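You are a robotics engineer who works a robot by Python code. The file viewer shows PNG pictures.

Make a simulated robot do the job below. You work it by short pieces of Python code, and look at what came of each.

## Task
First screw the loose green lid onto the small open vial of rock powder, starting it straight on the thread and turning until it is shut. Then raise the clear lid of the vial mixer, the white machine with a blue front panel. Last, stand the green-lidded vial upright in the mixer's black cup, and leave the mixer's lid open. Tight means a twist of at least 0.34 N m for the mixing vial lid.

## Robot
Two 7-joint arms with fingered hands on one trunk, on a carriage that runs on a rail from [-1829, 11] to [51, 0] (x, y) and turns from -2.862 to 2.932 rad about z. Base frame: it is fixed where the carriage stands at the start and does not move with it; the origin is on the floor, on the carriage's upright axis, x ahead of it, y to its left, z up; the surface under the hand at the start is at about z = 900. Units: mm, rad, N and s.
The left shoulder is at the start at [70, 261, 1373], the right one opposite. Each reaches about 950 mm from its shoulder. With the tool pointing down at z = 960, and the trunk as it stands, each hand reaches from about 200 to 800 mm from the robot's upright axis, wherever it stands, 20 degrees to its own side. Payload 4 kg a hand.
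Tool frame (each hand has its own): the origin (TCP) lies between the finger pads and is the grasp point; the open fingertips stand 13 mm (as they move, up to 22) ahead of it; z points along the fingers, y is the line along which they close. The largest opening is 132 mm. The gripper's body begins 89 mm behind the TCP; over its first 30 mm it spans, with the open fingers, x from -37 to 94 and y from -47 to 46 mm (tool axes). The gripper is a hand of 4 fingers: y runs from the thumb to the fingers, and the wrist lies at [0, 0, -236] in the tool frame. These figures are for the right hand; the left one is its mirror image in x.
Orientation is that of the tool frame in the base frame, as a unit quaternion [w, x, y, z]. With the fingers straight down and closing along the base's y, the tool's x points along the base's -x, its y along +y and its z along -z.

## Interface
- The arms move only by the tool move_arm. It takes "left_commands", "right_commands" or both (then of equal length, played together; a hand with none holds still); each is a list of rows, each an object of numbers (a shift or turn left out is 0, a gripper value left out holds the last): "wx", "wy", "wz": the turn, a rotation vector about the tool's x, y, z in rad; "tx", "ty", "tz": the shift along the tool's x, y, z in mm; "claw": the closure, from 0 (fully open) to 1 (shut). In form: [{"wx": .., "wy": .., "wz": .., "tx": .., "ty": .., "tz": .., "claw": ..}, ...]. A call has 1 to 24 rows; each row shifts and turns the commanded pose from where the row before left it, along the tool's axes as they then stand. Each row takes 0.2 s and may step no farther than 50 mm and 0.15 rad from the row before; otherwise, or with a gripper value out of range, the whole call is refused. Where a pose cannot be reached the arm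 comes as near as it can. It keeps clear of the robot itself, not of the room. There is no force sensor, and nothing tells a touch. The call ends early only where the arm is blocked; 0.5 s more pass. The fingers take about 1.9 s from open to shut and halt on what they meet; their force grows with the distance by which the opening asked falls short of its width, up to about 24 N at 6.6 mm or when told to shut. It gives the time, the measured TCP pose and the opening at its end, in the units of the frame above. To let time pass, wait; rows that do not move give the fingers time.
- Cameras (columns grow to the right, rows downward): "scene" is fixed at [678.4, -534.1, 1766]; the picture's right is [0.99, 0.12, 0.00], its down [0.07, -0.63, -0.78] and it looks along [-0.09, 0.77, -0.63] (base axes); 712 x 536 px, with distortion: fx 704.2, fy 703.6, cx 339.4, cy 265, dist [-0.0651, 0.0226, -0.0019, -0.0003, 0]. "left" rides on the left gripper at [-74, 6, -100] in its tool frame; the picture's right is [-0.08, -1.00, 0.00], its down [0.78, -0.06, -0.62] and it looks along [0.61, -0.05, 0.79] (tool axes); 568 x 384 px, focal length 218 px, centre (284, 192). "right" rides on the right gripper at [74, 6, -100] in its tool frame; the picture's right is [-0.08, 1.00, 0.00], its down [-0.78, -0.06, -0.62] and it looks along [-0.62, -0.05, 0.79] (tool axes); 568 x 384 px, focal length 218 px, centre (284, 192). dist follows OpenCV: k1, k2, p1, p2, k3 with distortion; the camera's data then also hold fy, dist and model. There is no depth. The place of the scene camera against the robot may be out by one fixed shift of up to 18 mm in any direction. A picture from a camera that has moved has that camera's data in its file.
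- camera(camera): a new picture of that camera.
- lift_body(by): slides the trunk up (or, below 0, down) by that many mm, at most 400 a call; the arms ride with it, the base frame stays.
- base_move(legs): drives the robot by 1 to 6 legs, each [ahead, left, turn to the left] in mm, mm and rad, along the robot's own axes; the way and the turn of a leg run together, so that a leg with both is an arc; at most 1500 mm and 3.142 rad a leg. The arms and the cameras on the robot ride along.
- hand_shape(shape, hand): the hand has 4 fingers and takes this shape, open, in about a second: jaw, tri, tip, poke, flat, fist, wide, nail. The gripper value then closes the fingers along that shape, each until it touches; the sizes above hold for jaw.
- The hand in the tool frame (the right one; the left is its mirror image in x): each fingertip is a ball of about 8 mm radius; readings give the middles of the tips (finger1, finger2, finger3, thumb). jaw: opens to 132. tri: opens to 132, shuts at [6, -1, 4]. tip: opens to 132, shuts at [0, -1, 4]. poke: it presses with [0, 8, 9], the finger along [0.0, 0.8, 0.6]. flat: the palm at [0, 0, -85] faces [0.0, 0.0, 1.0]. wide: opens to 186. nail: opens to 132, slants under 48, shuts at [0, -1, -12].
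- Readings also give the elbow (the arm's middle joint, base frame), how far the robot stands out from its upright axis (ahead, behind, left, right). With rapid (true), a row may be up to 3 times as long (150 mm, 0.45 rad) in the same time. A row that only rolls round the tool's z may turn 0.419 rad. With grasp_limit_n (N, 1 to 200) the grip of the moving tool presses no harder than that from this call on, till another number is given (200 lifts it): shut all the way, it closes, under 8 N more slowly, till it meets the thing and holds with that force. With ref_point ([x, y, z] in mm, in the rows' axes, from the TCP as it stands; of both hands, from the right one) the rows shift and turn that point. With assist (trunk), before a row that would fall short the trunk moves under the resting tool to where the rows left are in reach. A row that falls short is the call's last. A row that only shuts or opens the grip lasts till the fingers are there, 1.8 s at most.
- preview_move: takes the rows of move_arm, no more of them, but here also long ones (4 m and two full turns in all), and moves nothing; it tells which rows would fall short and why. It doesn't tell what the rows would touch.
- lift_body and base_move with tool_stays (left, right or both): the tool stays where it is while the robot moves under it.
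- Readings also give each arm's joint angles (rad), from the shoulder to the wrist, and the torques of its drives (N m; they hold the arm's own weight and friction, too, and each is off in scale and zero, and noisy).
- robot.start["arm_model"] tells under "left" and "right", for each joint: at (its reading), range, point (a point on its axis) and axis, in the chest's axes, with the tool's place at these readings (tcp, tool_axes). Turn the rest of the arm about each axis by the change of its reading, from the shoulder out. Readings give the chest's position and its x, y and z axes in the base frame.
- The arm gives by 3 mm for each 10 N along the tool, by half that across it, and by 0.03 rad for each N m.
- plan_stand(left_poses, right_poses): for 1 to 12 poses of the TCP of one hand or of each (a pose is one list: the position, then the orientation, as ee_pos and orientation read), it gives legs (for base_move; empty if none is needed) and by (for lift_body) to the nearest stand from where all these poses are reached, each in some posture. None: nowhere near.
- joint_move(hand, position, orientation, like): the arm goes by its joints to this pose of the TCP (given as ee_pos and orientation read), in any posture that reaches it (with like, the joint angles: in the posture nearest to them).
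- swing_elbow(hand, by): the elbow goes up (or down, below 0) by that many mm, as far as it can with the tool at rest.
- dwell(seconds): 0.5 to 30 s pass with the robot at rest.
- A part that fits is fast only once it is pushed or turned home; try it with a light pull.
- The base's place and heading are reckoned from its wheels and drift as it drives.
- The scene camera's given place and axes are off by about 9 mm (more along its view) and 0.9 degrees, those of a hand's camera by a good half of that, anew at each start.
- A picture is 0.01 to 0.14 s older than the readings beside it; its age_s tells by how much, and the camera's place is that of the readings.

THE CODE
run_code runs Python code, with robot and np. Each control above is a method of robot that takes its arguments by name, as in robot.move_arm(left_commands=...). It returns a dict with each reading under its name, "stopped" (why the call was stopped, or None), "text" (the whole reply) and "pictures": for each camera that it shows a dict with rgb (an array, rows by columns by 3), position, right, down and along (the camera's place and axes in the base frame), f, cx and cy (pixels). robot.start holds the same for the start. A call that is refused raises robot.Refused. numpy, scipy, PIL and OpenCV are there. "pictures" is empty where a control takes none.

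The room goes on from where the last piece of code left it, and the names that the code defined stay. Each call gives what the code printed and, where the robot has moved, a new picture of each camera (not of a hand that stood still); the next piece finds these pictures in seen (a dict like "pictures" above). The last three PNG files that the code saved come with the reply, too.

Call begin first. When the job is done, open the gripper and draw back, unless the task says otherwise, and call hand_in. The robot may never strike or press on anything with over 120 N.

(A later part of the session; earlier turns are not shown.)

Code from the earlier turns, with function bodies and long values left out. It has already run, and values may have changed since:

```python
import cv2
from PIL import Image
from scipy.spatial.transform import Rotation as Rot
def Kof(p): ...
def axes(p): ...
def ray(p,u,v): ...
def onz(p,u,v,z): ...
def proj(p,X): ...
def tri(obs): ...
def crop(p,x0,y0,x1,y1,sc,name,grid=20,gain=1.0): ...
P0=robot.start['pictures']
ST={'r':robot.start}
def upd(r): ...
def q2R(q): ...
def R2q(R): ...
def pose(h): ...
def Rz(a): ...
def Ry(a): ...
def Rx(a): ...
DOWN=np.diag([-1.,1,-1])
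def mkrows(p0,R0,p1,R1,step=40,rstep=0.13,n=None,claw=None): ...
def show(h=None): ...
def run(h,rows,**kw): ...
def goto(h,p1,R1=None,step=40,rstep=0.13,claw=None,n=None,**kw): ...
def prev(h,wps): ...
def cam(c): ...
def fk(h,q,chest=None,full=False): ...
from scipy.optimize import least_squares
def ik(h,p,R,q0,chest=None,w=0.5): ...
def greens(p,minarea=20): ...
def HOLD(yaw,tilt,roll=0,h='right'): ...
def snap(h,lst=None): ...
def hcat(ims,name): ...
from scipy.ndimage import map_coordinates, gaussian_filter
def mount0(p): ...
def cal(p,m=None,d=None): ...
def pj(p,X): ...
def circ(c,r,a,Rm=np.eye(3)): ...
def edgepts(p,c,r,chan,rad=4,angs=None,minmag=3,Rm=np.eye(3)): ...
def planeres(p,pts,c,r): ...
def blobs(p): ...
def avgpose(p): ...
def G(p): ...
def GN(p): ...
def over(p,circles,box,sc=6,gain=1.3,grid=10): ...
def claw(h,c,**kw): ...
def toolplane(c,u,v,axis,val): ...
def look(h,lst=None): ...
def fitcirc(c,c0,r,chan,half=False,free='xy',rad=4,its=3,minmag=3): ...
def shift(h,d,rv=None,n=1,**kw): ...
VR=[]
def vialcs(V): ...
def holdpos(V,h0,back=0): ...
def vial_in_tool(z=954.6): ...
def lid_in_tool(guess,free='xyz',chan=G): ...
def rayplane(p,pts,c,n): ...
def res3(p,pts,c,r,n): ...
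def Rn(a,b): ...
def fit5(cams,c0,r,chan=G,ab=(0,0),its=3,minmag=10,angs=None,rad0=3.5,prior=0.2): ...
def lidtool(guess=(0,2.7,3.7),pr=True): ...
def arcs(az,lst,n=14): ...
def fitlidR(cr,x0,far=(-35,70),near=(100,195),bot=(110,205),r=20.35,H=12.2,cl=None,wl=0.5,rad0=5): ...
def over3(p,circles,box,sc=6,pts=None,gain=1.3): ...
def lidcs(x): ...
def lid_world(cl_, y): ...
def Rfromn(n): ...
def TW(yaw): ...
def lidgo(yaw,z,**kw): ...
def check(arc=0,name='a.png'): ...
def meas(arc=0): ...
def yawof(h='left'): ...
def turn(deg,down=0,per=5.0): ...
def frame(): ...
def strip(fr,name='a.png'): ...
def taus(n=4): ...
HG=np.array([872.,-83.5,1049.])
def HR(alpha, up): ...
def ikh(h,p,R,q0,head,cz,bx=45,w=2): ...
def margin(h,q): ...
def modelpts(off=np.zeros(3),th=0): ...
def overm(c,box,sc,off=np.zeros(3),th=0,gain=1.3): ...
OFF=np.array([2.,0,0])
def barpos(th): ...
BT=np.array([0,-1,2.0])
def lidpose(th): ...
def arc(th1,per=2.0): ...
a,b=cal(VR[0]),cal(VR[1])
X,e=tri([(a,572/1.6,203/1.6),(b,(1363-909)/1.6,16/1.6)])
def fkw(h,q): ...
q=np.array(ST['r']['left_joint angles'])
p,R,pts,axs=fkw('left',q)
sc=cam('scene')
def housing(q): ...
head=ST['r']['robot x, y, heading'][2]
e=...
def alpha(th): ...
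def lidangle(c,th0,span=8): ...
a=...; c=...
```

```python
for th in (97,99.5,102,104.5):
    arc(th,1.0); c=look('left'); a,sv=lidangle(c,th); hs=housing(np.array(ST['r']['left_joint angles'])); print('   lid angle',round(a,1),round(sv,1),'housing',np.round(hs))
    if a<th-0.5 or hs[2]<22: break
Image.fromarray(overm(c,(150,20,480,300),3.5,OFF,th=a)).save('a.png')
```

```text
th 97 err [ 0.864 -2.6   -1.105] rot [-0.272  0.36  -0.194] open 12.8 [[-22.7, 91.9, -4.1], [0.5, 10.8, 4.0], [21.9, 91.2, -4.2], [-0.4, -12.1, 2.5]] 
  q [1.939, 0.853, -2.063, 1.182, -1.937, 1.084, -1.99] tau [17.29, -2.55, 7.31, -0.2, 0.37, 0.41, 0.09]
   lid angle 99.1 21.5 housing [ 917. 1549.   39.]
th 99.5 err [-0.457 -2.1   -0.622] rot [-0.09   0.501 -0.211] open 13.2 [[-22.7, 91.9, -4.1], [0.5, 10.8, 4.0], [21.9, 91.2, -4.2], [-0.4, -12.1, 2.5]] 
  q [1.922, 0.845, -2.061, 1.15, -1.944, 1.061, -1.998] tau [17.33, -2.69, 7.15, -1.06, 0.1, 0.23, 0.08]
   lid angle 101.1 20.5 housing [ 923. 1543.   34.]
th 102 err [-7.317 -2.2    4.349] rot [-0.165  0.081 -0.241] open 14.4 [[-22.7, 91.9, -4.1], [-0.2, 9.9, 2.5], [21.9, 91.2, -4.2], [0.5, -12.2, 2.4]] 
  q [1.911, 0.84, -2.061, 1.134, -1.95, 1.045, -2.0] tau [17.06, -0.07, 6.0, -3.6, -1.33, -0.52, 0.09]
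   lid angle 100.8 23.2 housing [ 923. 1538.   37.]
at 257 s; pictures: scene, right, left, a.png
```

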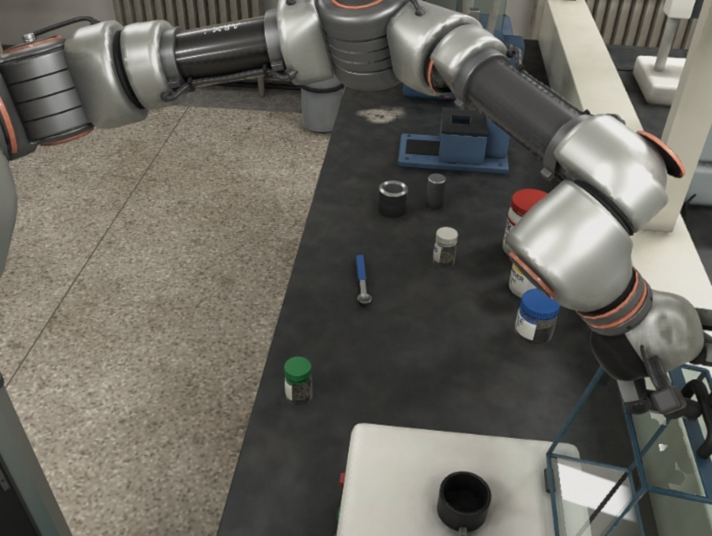

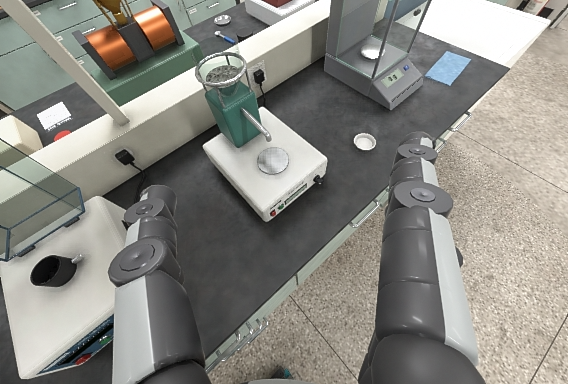

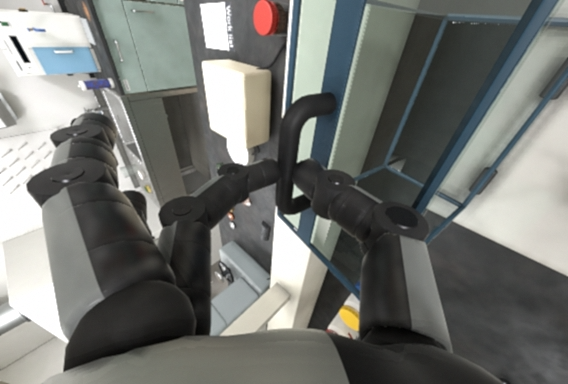

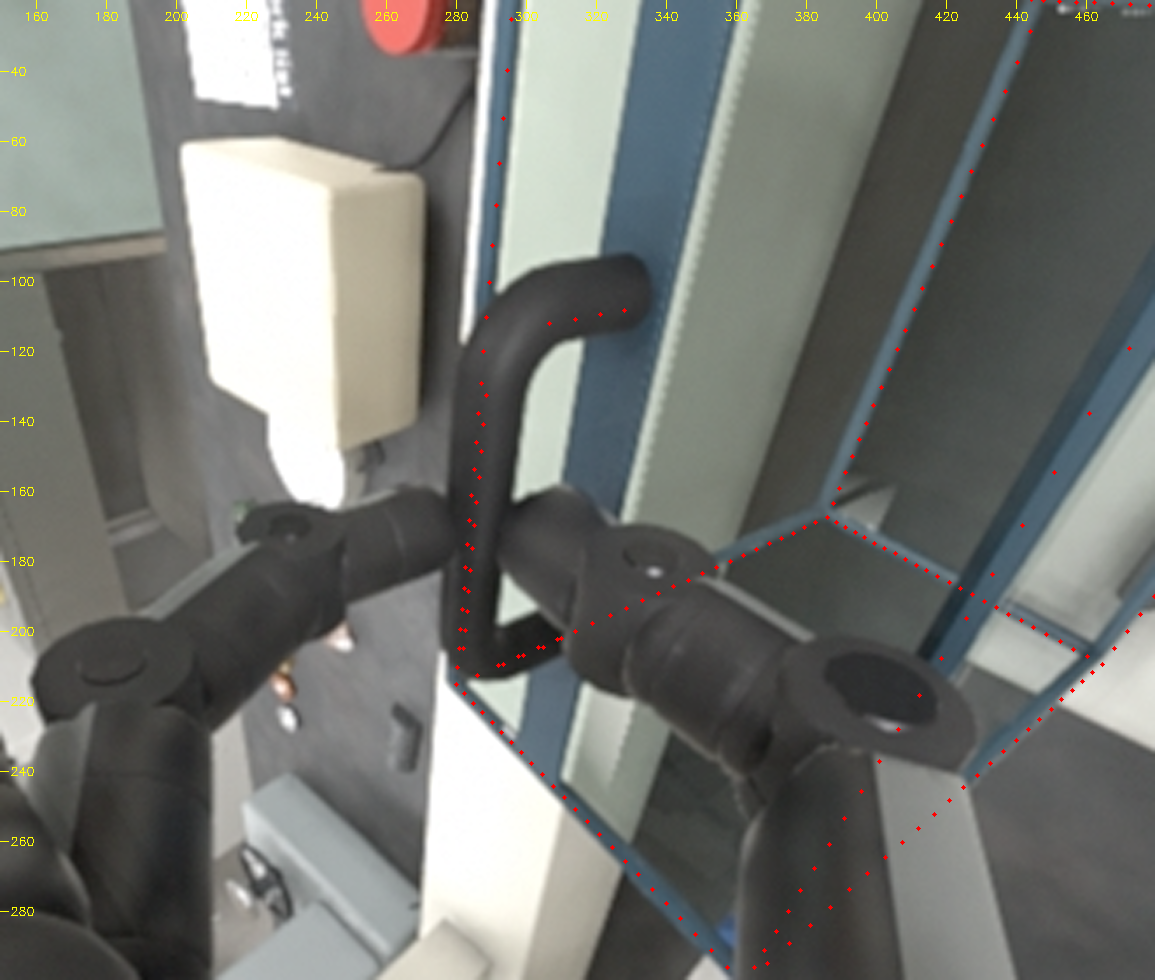

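```python
arc(100,1.0)
run('left',[{'claw':v} for v in (0.96,0.92,0.89,0.86,0.83,0.81)]); print(ST['r']['left_opening'],ST['r']['left_fingertips'],ST['r']['left_joint torques'])
c=look('left'); print(lidangle(c,100))
run('left',[{'tz':-6}]*4+[{'tz':-10,'ty':1}]*3)
c=look('left'); print(lidangle(c,100)); show('left')
```

```text
th 100 err [-3.16  -1.3    1.042] rot [-0.165  0.081 -0.241] open 11.8 [[-23.1, 87.6, -0.4], [0.5, 10.9, 3.7], [22.7, 88.4, -0.9], [0.5, -12.0, 2.1]] 
  q [1.922, 0.846, -2.063, 1.159, -1.958, 1.056, -1.986] tau [17.68, -2.16, 7.33, -1.96, -0.26, 0.04, 0.04]
23.3 [[-22.6, 100.7, -11.2], [0.2, 19.2, 5.1], [22.6, 96.9, -8.5], [0.4, -19.4, 2.6]] [20.23, -3.55, 8.78, -0.75, 0.17, -0.25, 0.04]
(np.float64(100.59999999999951), np.float64(24.495314124960963))
(np.float64(100.8999999999995), np.float64(18.895469097230098))
left pos [ 937.3  -83.7 1297. ] z [ 0.694 -0.008 -0.72 ] y [0.72  0.    0.694] open 24.3 
   q [2.018, 0.887, -2.058, 1.304, -1.972, 1.169, -1.939] tau [19.13, -4.97, 9.51, -1.26, 0.07, -0.16, 0.01] elb [625.3, 207.9, 1518.7]
t 261.7 stopped None chest [46.8, -0.5, 1417.6] base [43.3, 1.5, -0.698]
at 262 s; pictures: scene, right, left
```

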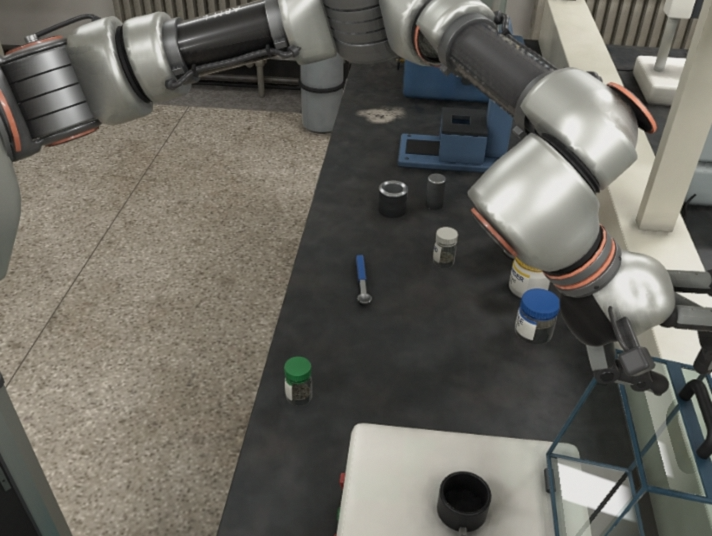

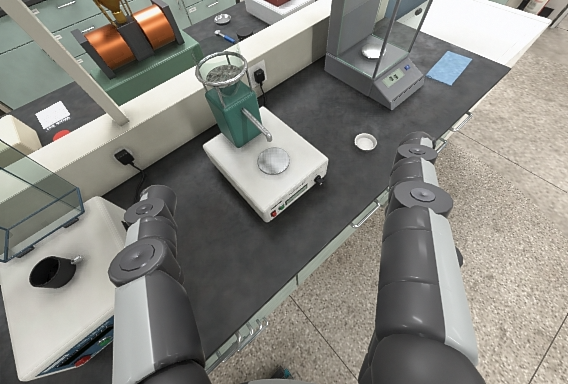

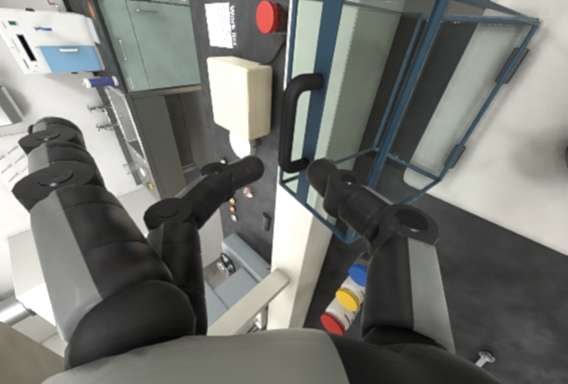

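```python
goto('left',[740,-84,1320],HR(50,1),step=25)
goto('left',[680,-70,1250],HR(90,1),step=25,rstep=0.1)
r=upd(robot.hand_shape(shape='jaw',hand='left')); claw('left',0.45)
VC=[]
goto('left',[700,-70,1220],Rz(0)@DOWN)
goto('left',[720,-84,1190],Rz(90)@DOWN)
goto('left',[771,-84,1150],Rz(90)@DOWN,step=25); look('left',VC)
goto('left',[771,-140,1150],Rz(90)@DOWN,step=25); look('left',VC)
goto('left',[771,-84,1150],Rz(170)@DOWN,step=25); look('left',VC); show('left')
CUP=np.array([771,-84.4,1077.5])
hcat([over(cal(v),[(CUP,28.4,(255,0,0)),(CUP,25,(255,255,0))],(int(u[0])-55,max(0,int(u[1])-65),int(u[0])+55,int(u[1])+55),sc=5,gain=2.2) for v in VC for u in [proj(cal(v),CUP)[0]]],'a.png')
```

```text
goto left err [ 2.1 -1.3 -0.8] rot err deg [0.097 0.311 0.208]
goto left err [-1.3 -0.6 -1.6] rot err deg [0.081 0.243 0.   ]
left claw 0.45 open 73.2 [[-23.0, 43.7, 5.1], [-0.5, 44.3, 6.3], [23.1, 43.1, 5.0], [0.2, -45.6, 3.3]] None
goto left err [0.7 0.6 3.3] rot err deg [ 0.229 -0.229 -0.229]
goto left err [ 0.1  0.2 -1.7] rot err deg [-0.162  0.162  0.324]
goto left err [-1.4 -0.3 -0.9] rot err deg [ 0.     0.    -0.324]
goto left err [ 0.9 -0.1  0.4] rot err deg [0.    0.    0.243]
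goto left err [-0.1 -0.8 -0.4] rot err deg [-0.248 -0.208  0.016]
left pos [ 770.9  -84.8 1149.6] z [ 0.004 -0.004 -1.   ] y [-0.173 -0.985  0.004] open 73.1 
   q [1.871, 0.894, -2.175, 1.318, -1.288, 1.267, 2.417] tau [19.66, -3.38, 9.14, -0.53, 0.87, 0.12, 0.06] elb [631.7, 207.5, 1476.8]
t 279.6 stopped None chest [46.6, 0.1, 1417.7] base [43.3, 1.5, -0.698]
at 280 s; pictures: scene, left, a.png
```

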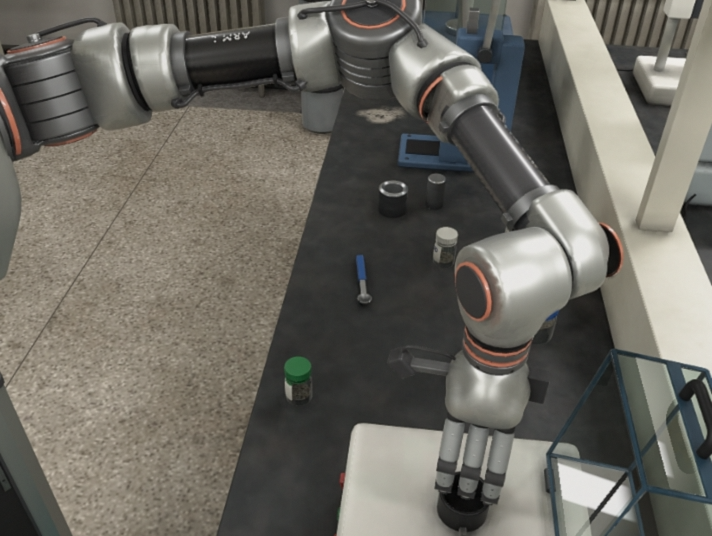

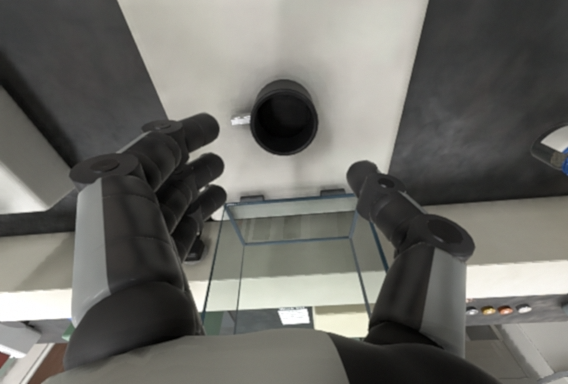

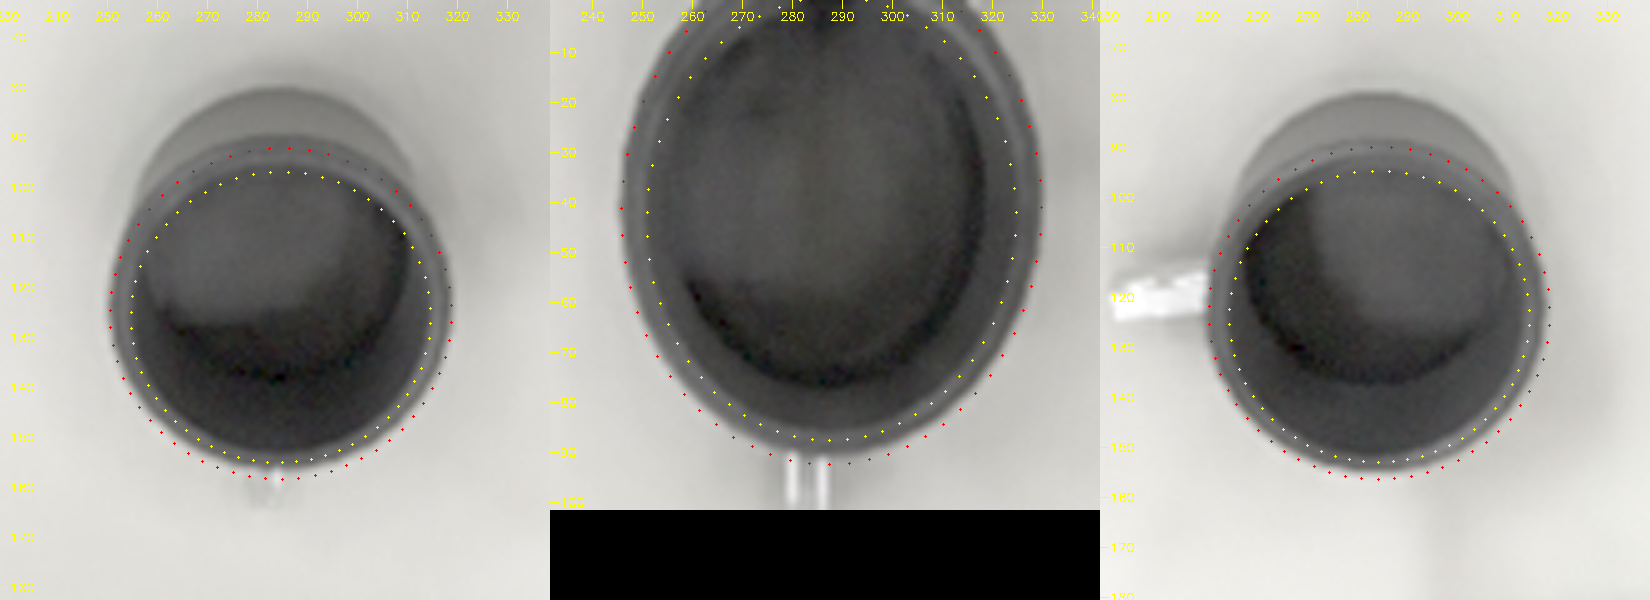

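```python
cams=[cal(v) for v in VC]; x=np.r_[CUP,28.4]
for it in range(3):
    E=[]
    for c in cams:
        az=np.arctan2(*(x[:2]-c['position'][:2])[::-1]); E.append(edgepts(c,x[:3],x[3],-G(c),rad=4,angs=az+np.linspace(-1.7,1.7,40),minmag=15))
    s=least_squares(lambda z:np.concatenate([planeres(c,e,z[:3],z[3]) for c,e in zip(cams,E)]),x,loss='soft_l1',f_scale=.4); x=s.x; print(x,[len(e) for e in E],np.median(np.abs(s.fun)))
CUP=x[:3].copy()
for c,(u,v) in zip(cams,((284,139),(287,77),(283,137.5))):
    o,r_=ray(c,u,v); zs=np.arange(1030,1078,.5); d=[np.linalg.norm((o+r_*(z-o[2])/r_[2])[:2]-CUP[:2]) for z in zs]; print('floor z if r=25:',zs[np.argmin(np.abs(np.array(d)-25))])
goto('left',[700,-20,1170],Rz(90)@DOWN,step=30)
goto('left',[560,150,1150],Rz(90)@DOWN,step=30)
goto('left',[534,181,1020],Rz(90)@DOWN,step=25)
c=look('left'); xv,n,e=fitcirc(c,[534,181,970.5],20.35,G(c),free='xy',rad=7); print(xv,n,e); xv2,n,e=fitcirc(c,xv[:3],20.35,G(c),free='xyz'); print(xv2,n,e); show('left')
```

```text
[ 771.124  -84.271 1074.581   28.618] [40, 40, 40] 0.32319223434796435
[ 771.118  -84.278 1074.523   28.638] [40, 40, 40] 0.3154145221772967
[ 771.118  -84.282 1074.496   28.647] [40, 40, 40] 0.3056112549472455
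floor z if r=25: 1044.0
floor z if r=25: 1039.5
floor z if r=25: 1044.5
goto left err [0.3 0.7 1. ] rot err deg [ 0.081  0.081 -0.324]
goto left err [-1.5  0.5  2.5] rot err deg [ 0.324 -0.     0.405]
goto left err [ 0.7 -1.  -1.4] rot err deg [0.    0.162 0.   ]
[532.474 180.268 970.5    20.35 ] 48 0.37375452062728287
[532.543 179.482 968.586  20.35 ] 48 0.09501960482108485
left pos [ 534.7  180.  1018.6] z [-0.003  0.    -1.   ] y [-1.     0.     0.003] open 73.1 
   q [1.719, 1.799, -2.246, 2.22, -1.936, 1.178, 1.201] tau [2.58, -1.82, 7.35, 3.99, 0.79, 0.05, 0.05] elb [458.9, 471.3, 1393.4]
t 287.1 stopped None chest [45.9, 0.5, 1420.0] base [43.3, 1.5, -0.698]
at 287 s; pictures: scene, left
```

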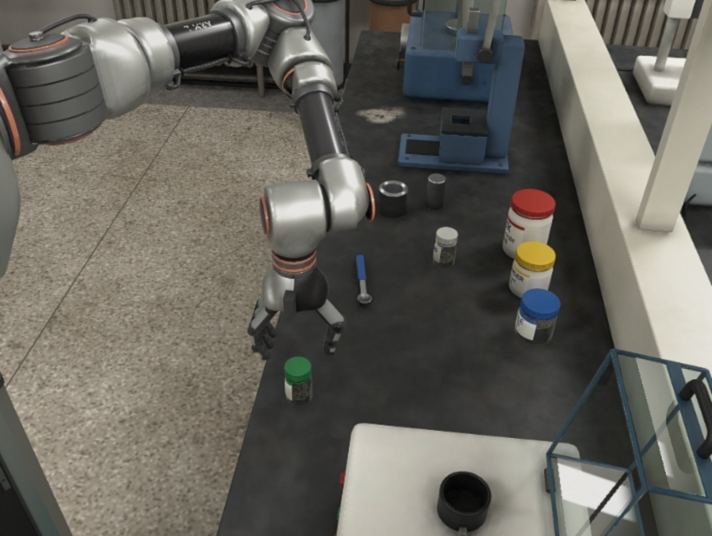

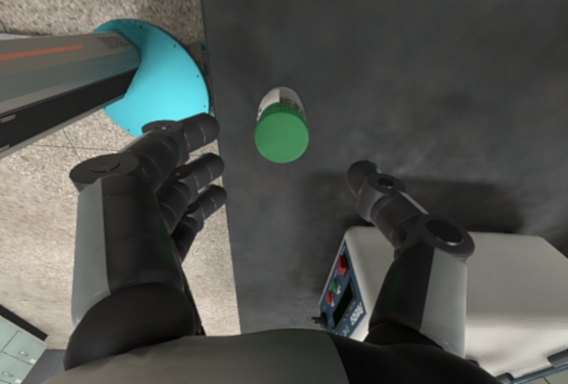

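```python
D90=Rz(90)@DOWN
goto('left',[532.5,180,985],D90,step=12)
c=look('left'); xv,n,e=fitcirc(c,[532.5,180,969.5],20.35,G(c),free='xyz'); print(xv,n,e,c['tcp'])
shift('left',[xv[0]-c['tcp'][0],xv[1]-c['tcp'][1],966-c['tcp'][2]],n=4)
run('left',[{'claw':v} for v in (0.48,0.51,0.54,0.56)])
c=look('left'); xv,n,e=fitcirc(c,xv[:3],20.35,G(c),free='xyz'); print(xv,n,e,'tool',c['R'].T@(xv[:3]-c['tcp']))
```

```text
goto left err [-0.5 -0.2 -0.1] rot err deg [0.    0.162 0.   ]
[532.36  180.152 968.871  20.35 ] 48 0.09848813496617564 [532.036 180.705 984.876]
[532.303 179.577 968.773  20.35 ] 48 0.10251524127225449 tool [ 0.09   0.124 -1.779]
at 291 s; pictures: scene, left
```

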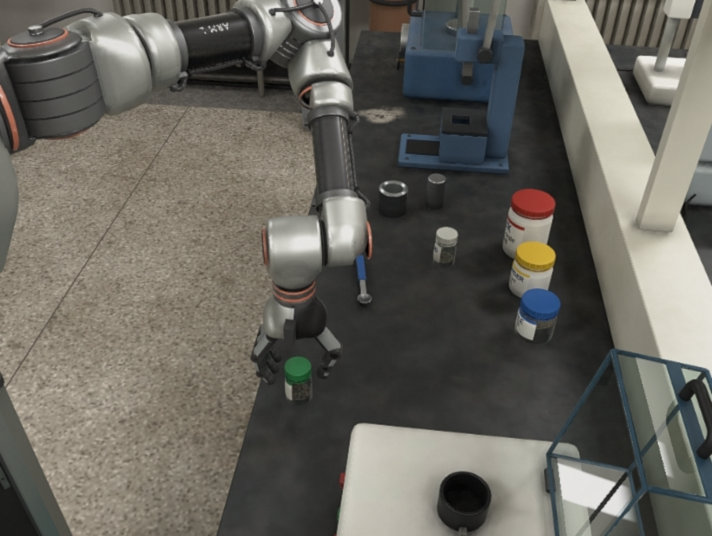

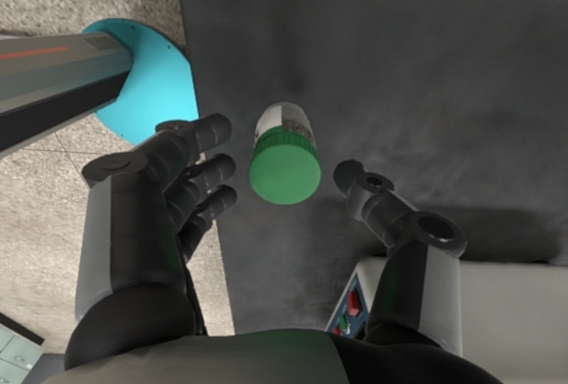

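```python
run('left',[{'claw':v} for v in np.arange(0.58,0.86,0.015).tolist()],grasp_limit_n=7); print(ST['r']['left_opening'],ST['r']['left_fingertips'])
run('left',[{'claw':1.0}],grasp_limit_n=13); upd(robot.dwell(seconds=0.8)); print(ST['r']['left_opening'],ST['r']['left_fingertips'])
xx,tt,c0=lidtool((0,1,-1.8)); ZG=c0['tcp'][2]; print(c0['tcp'])
shift('left',[0,0,25],n=5)
xx,tt,c=lidtool(tt); print(ST['r']['left_fingertips'])
def held(c,t): 
    X=c['tcp']+c['R']@t; return [(X,20.35,(255,0,0)),(X-[0,0,69],19.5,(255,255,0))]
hcat([over(c0,held(c0,tt),(220,80,350,220),sc=5),over(c,held(c,tt),(220,80,350,220),sc=5)],'a.png')
```

```text
33.7 [[-23.2, 22.3, 4.0], [-0.2, 27.4, 6.2], [22.5, 21.0, 4.4], [-0.3, -24.8, 2.9]]
30.4 [[-23.2, 18.9, 4.6], [0.6, 28.8, 5.3], [23.2, 17.3, 2.7], [0.1, -22.5, 2.5]]
lid [529.077 179.427 969.17 ] in tool [ 0.242  3.45  -1.964] tilt in tool deg [-0.133  2.179] tilt base [-2.029  0.235] [89] 0.1
[532.523 179.66  967.196]
lid [528.763 179.004 992.75 ] in tool [ 0.38   3.454 -1.767] tilt in tool deg [0.611 2.147] tilt base [-1.99  -0.467] [89] 0.1
[[-23.2, 18.9, 4.6], [0.6, 28.8, 5.3], [23.2, 17.3, 2.7], [0.1, -22.5, 2.5]]
at 298 s; pictures: scene, left, a.png
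```

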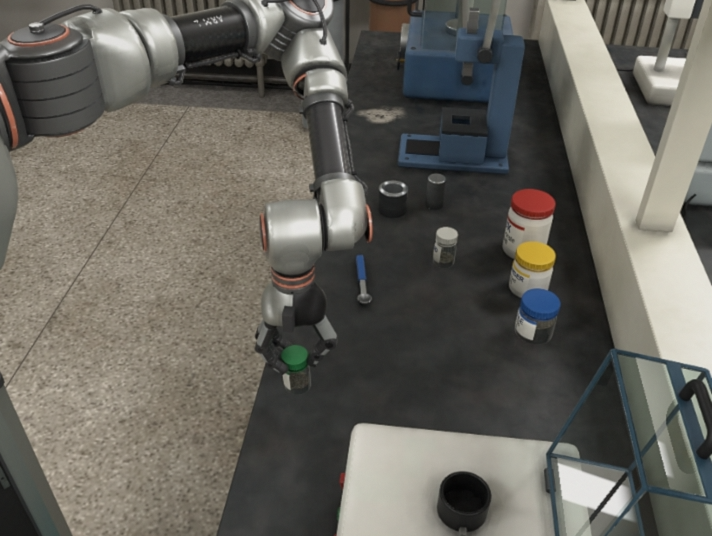

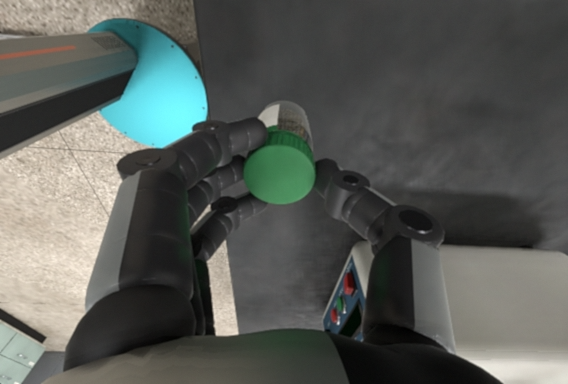

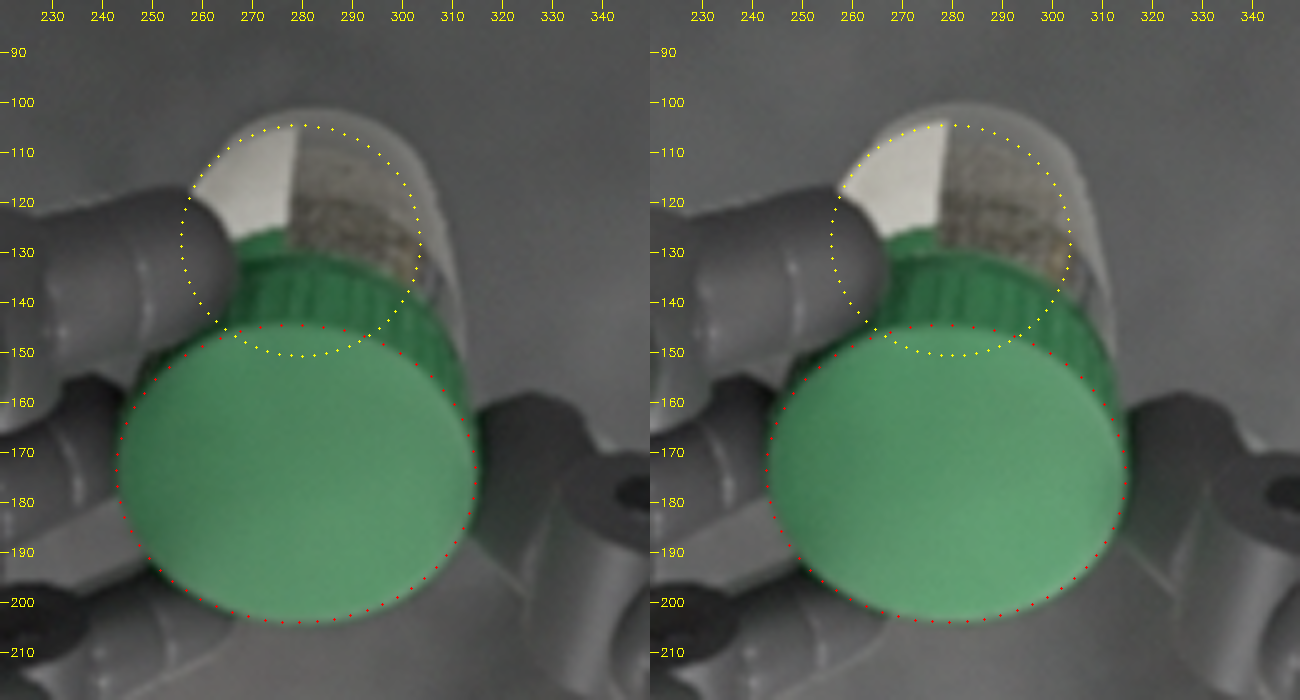

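```python
nv=np.array([0.006,0.037,-1]); nv/=np.linalg.norm(nv)
RV=D90@Rot.from_rotvec(np.cross(nv,[0,0,-1])).as_matrix()
VB=tt-69.2*nv; print(VB)
goto('left',np.array([545,170,1110])-RV@VB,RV,step=20)
goto('left',np.r_[CUP[:2],1110]-RV@VB,RV,step=20)
goto('left',np.r_[CUP[:2],1082]-RV@VB,RV,step=8)
def cupcheck():
    xx,t2,c=lidtool(tt); nn=Rn(*xx[3:])[:,2]; B=xx[:3]-69.2*nn; print('bottom',B,'by hand',c['tcp']+c['R']@VB,'tau',ST['r']['left_joint torques'])
    return xx,c,B
xx,c,B=cupcheck()
az=np.arctan2(*(CUP[:2]-c['position'][:2])[::-1])
cr_=look('right'); sc=cam('scene')
hcat([over(c,[(CUP,28.6,(255,0,0)),(B,19.5,(255,255,0))],(220,70,350,220),sc=5,gain=1.8),over(cr_,[(CUP,28.6,(255,0,0))],(0,190,120,320),sc=5,gain=1.6),crop(sc,410,410,520,536,5,'/tmp/t.bmp',gain=1.6)],'b.png')
```

```text
[-0.035  0.895 67.384]
goto left err [ 0.614  0.831 -0.004] rot err deg [ 0.097 -0.255 -0.163]
goto left err [-1.203  0.914  0.796] rot err deg [-0.143  0.15   0.002]
goto left err [ 0.297 -1.886  0.696] rot err deg [-0.143 -0.012  0.003]
lid [ 773.333  -84.687 1151.1  ] in tool [-0.172  2.476 -1.768] tilt in tool deg [-0.715 -0.825] tilt base [2.932 1.199] [58] 0.11
bottom [ 769.792  -86.135 1082.005] by hand [ 772.368  -85.41  1081.939] tau [19.76, 0.58, 9.69, 1.16, 0.84, 0.02, 0.1]
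at 306 s; pictures: scene, left, b.png
```

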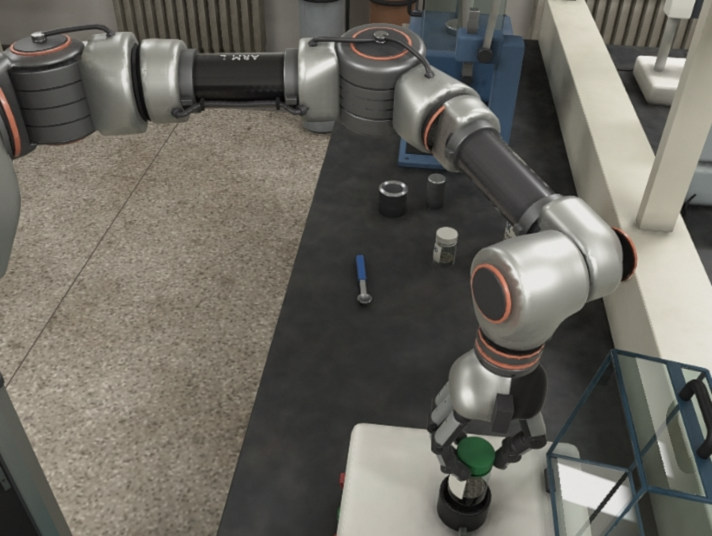

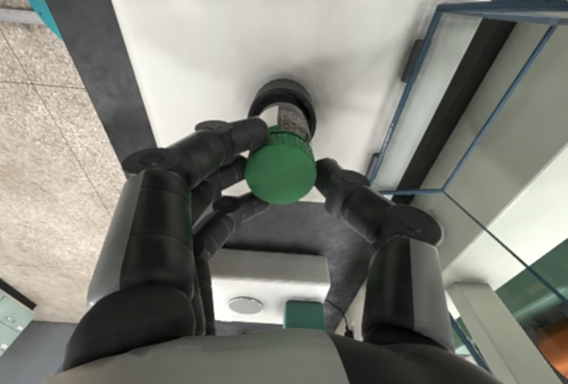

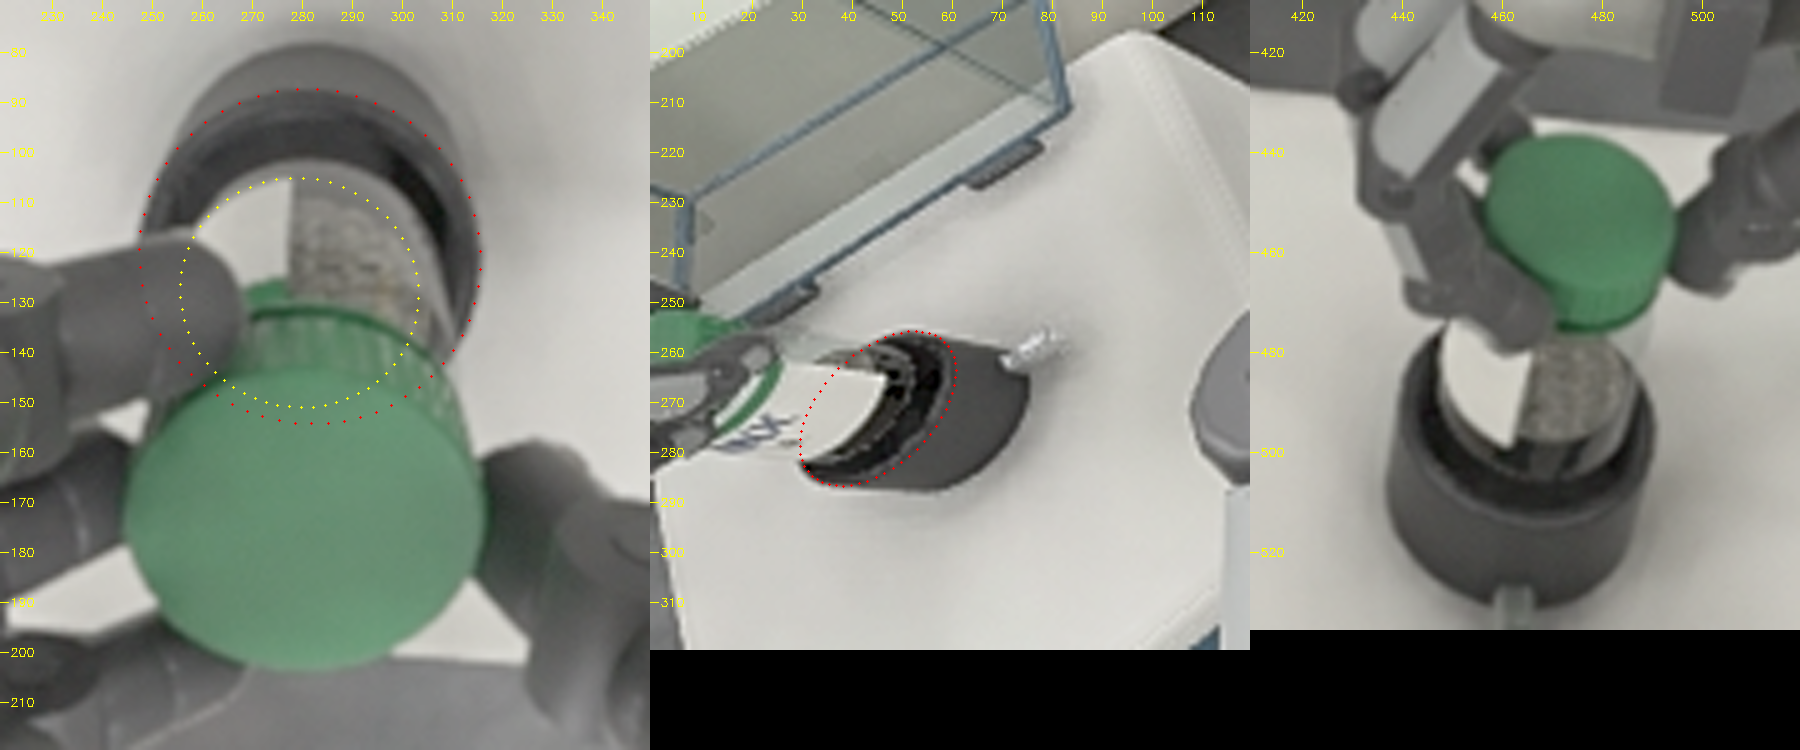

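```python
shift('left',[-1,1,-5],n=2)
shift('left',[0,0,-20],n=5); p,R=pose('left'); print('bottom',p+R@VB,ST['r']['left_joint torques'])
T0=np.array(ST['r']['left_joint torques'])
for i in range(12):
    shift('left',[0,0,-1.5]); c=look('left'); T=np.array(ST['r']['left_joint torques']); print('bottom',c['tcp']+c['R']@VB,T)
    if T[0]<T0[0]-1.7: break
sc=cam('scene'); hcat([over(c,[(CUP,28.6,(255,0,0))],(220,70,350,220),sc=5,gain=1.8),crop(sc,410,410,520,536,5,'/tmp/t.bmp',gain=1.6)],'b.png')
```

```text
bottom [ 772.828  -84.536 1056.896] [19.56, 0.61, 9.67, 1.26, 0.86, 0.03, 0.05]
bottom [ 771.904  -84.002 1055.169] [19.51  0.45  9.7   0.85  0.9   0.04  0.04]
bottom [ 771.327  -83.668 1053.559] [19.69  0.36  9.62  0.99  0.81  0.03  0.03]
bottom [ 771.287  -85.071 1052.658] [19.57  0.34  9.65  1.07  0.83  0.04  0.05]
bottom [ 771.987  -84.729 1051.597] [19.56  0.53  9.68  1.09  0.83  0.03  0.04]
bottom [ 772.473  -84.8   1050.969] [19.34  0.49  9.61  0.84  0.83  0.01  0.01]
bottom [ 772.044  -84.557 1047.904] [19.59  0.33  9.57  1.04  0.83  0.04  0.05]
bottom [ 771.663  -85.06  1047.503] [18.61  0.56  9.    0.93  0.62  0.1   0.06]
bottom [ 771.373  -84.654 1047.032] [17.74  1.54  8.07  1.17  0.32  0.1   0.07]
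at 312 s; pictures: scene, left, b.png
```

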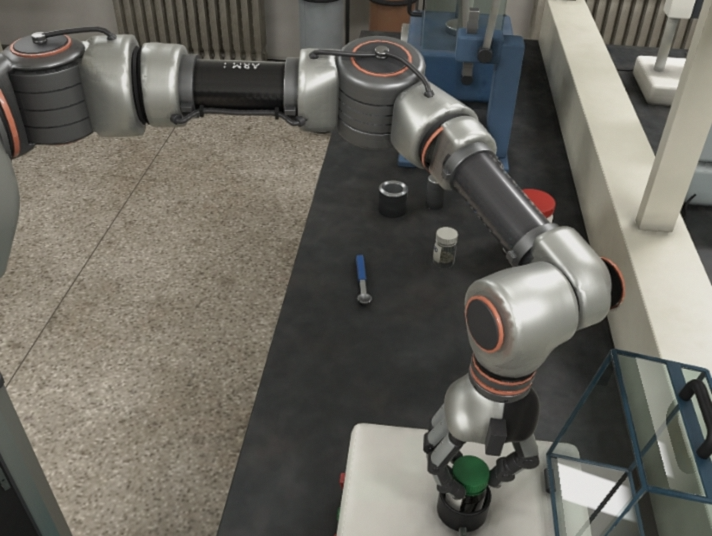

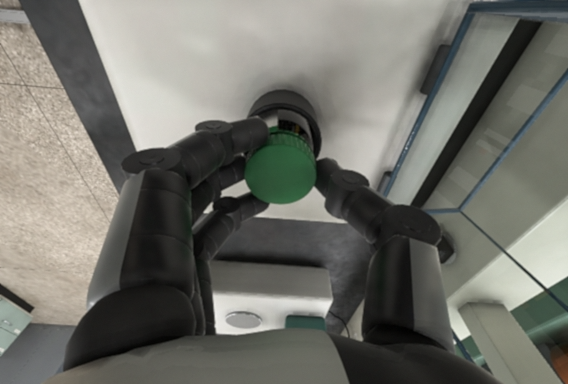

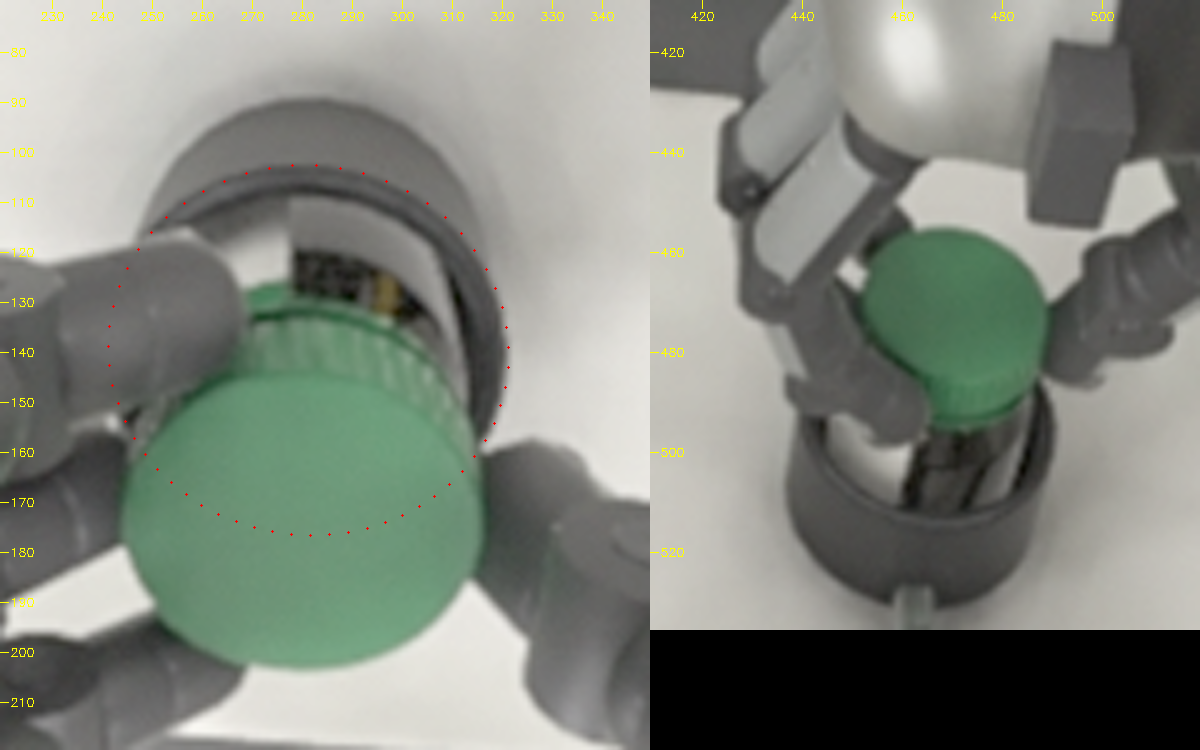

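```python
shift('left',[0,0,0.8])
run('left',[{'claw':v} for v in (0.95,0.9,0.85,0.8,0.77,0.74,0.71,0.68,0.65,0.62,0.59,0.56,0.53,0.5,0.45)]); print(ST['r']['left_fingertips'])
shift('left',[0,0,55],n=6)
c1=look('left'); x1,n,e=fit5([c1],[771.5,-84.5,1116.5],20.35,rad0=5); print(x1[:3],np.degrees(Rn(*x1[3:])[:2,2]),n,e)
goto('left',[735,-84,1190],Rz(165)@DOWN,step=20); c2=look('left')
x2,n,e=fit5([c1,c2],x1[:3],20.35,rad0=4); print(x2[:3],np.degrees(Rn(*x2[3:])[:2,2]),n,e)
hcat([over(c,[(CUP,28.6,(255,0,0)),(x2[:3],20.35,(255,255,0))],(int(u[0])-55,int(u[1])-70,int(u[0])+55,int(u[1])+50),sc=6,gain=1.6) for c in (c1,c2) for u in [proj(c,x2[:3])[0]]],'b.png')
```

```text
[[-23.3, 44.3, 5.1], [0.3, 43.8, 4.9], [23.6, 44.1, 5.5], [0.7, -44.0, 2.8]]
[ 772.765  -81.32  1111.797] [2.069 0.606] [36] 0.10703318684498235
goto left err [-0.8  1.1 -1.4] rot err deg [ 0.114 -0.015  0.409]
[ 772.408  -82.477 1106.642] [ 1.382 -0.754] [38, 30] 0.2391650255483249
at 322 s; pictures: scene, left, b.png
```

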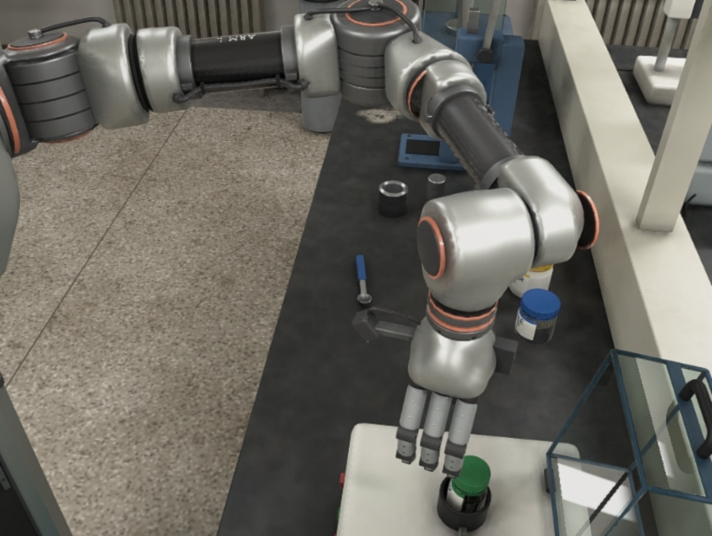

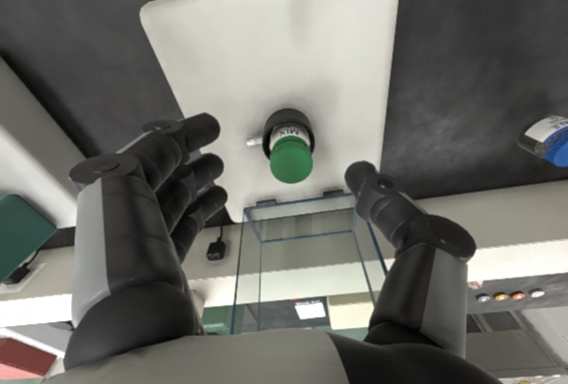

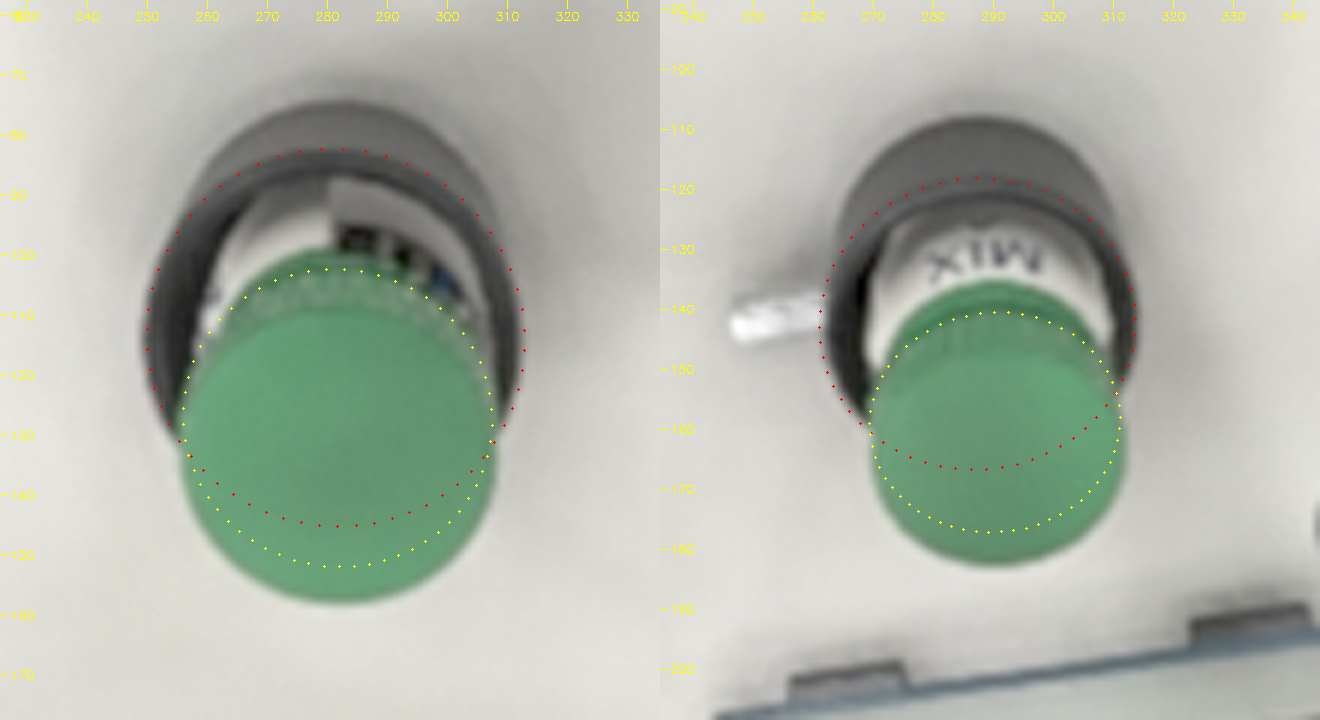

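```python
X=np.array([772,-84,1116.5]); angs=[np.arctan2(*(X[:2]-c['position'][:2])[::-1])+np.linspace(-1.7,1.7,50) for c in (c1,c2)]
x2,n,e=fit5([c1,c2],X,20.7,chan=GN,angs=angs,minmag=4,rad0=4); print('lid top',x2[:3],'lean deg',np.degrees(Rn(*x2[3:])[:2,2]),n,e,'cup',CUP)
goto('left',[600,20,1260],Rz(130)@DOWN,step=30)
claw('left',0.0,grasp_limit_n=200)
goto('left',[540,60,1300],Rz(130)@DOWN,step=30)
upd(robot.dwell(seconds=3)); show()
sc=cam('scene'); cr_=look('right')
d=cv2.absdiff(sc['rgb'],P0['scene']['rgb'])
hcat([sc['rgb'],np.clip(d.astype(int)*3,0,255).astype(np.uint8)],'a.png')
hcat([crop(cr_,0,150,150,384,4,'/tmp/t.bmp',gain=1.3,grid=0),crop(sc,320,330,712,536,3,'/tmp/t.bmp',gain=1.3,grid=0)],'b.png')
```

```text
lid top [ 773.144  -81.35  1115.264] lean deg [2.002 8.339] [49, 50] 0.20458842313394335 cup [ 771.118  -84.282 1074.496]
goto left err [-1.7  1.4  0. ] rot err deg [ 0.055 -0.152 -0.158]
left claw 0.0 open 132.0 [[-22.9, 74.6, 5.9], [-0.1, 74.0, 5.5], [22.8, 74.0, 5.1], [0.0, -74.6, 4.2]] None
goto left err [1.4 0.2 1.1] rot err deg [ 0.007 -0.256 -0.158]
left pos [ 541.7   59.8 1301.2] z [-0.002 -0.004 -1.   ] y [-0.767 -0.642  0.004] open 132.0 
   q [1.95, 1.419, -1.606, 2.22, -1.316, 1.801, 2.225] tau [8.4, -4.22, 8.08, -0.46, 0.83, 0.04, 0.05] elb [562.3, 379.7, 1454.2]
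right pos [ 448.3 -445.9 1378.5] z [ 0.696 -0.578 -0.426] y [-0.639 -0.769 -0.   ] open 131.6 
   q [0.674, -0.201, -0.276, 2.33, 2.833, 1.909, -1.511] tau [16.83, -6.68, 0.43, 3.77, -0.13, -0.93, -0.07] elb [178.0, -343.0, 1158.0]
t 330.1 stopped None chest [47.1, -0.5, 1422.6] base [43.3, 1.5, -0.698]
at 330 s; pictures: scene, left, a.png, b.png
```

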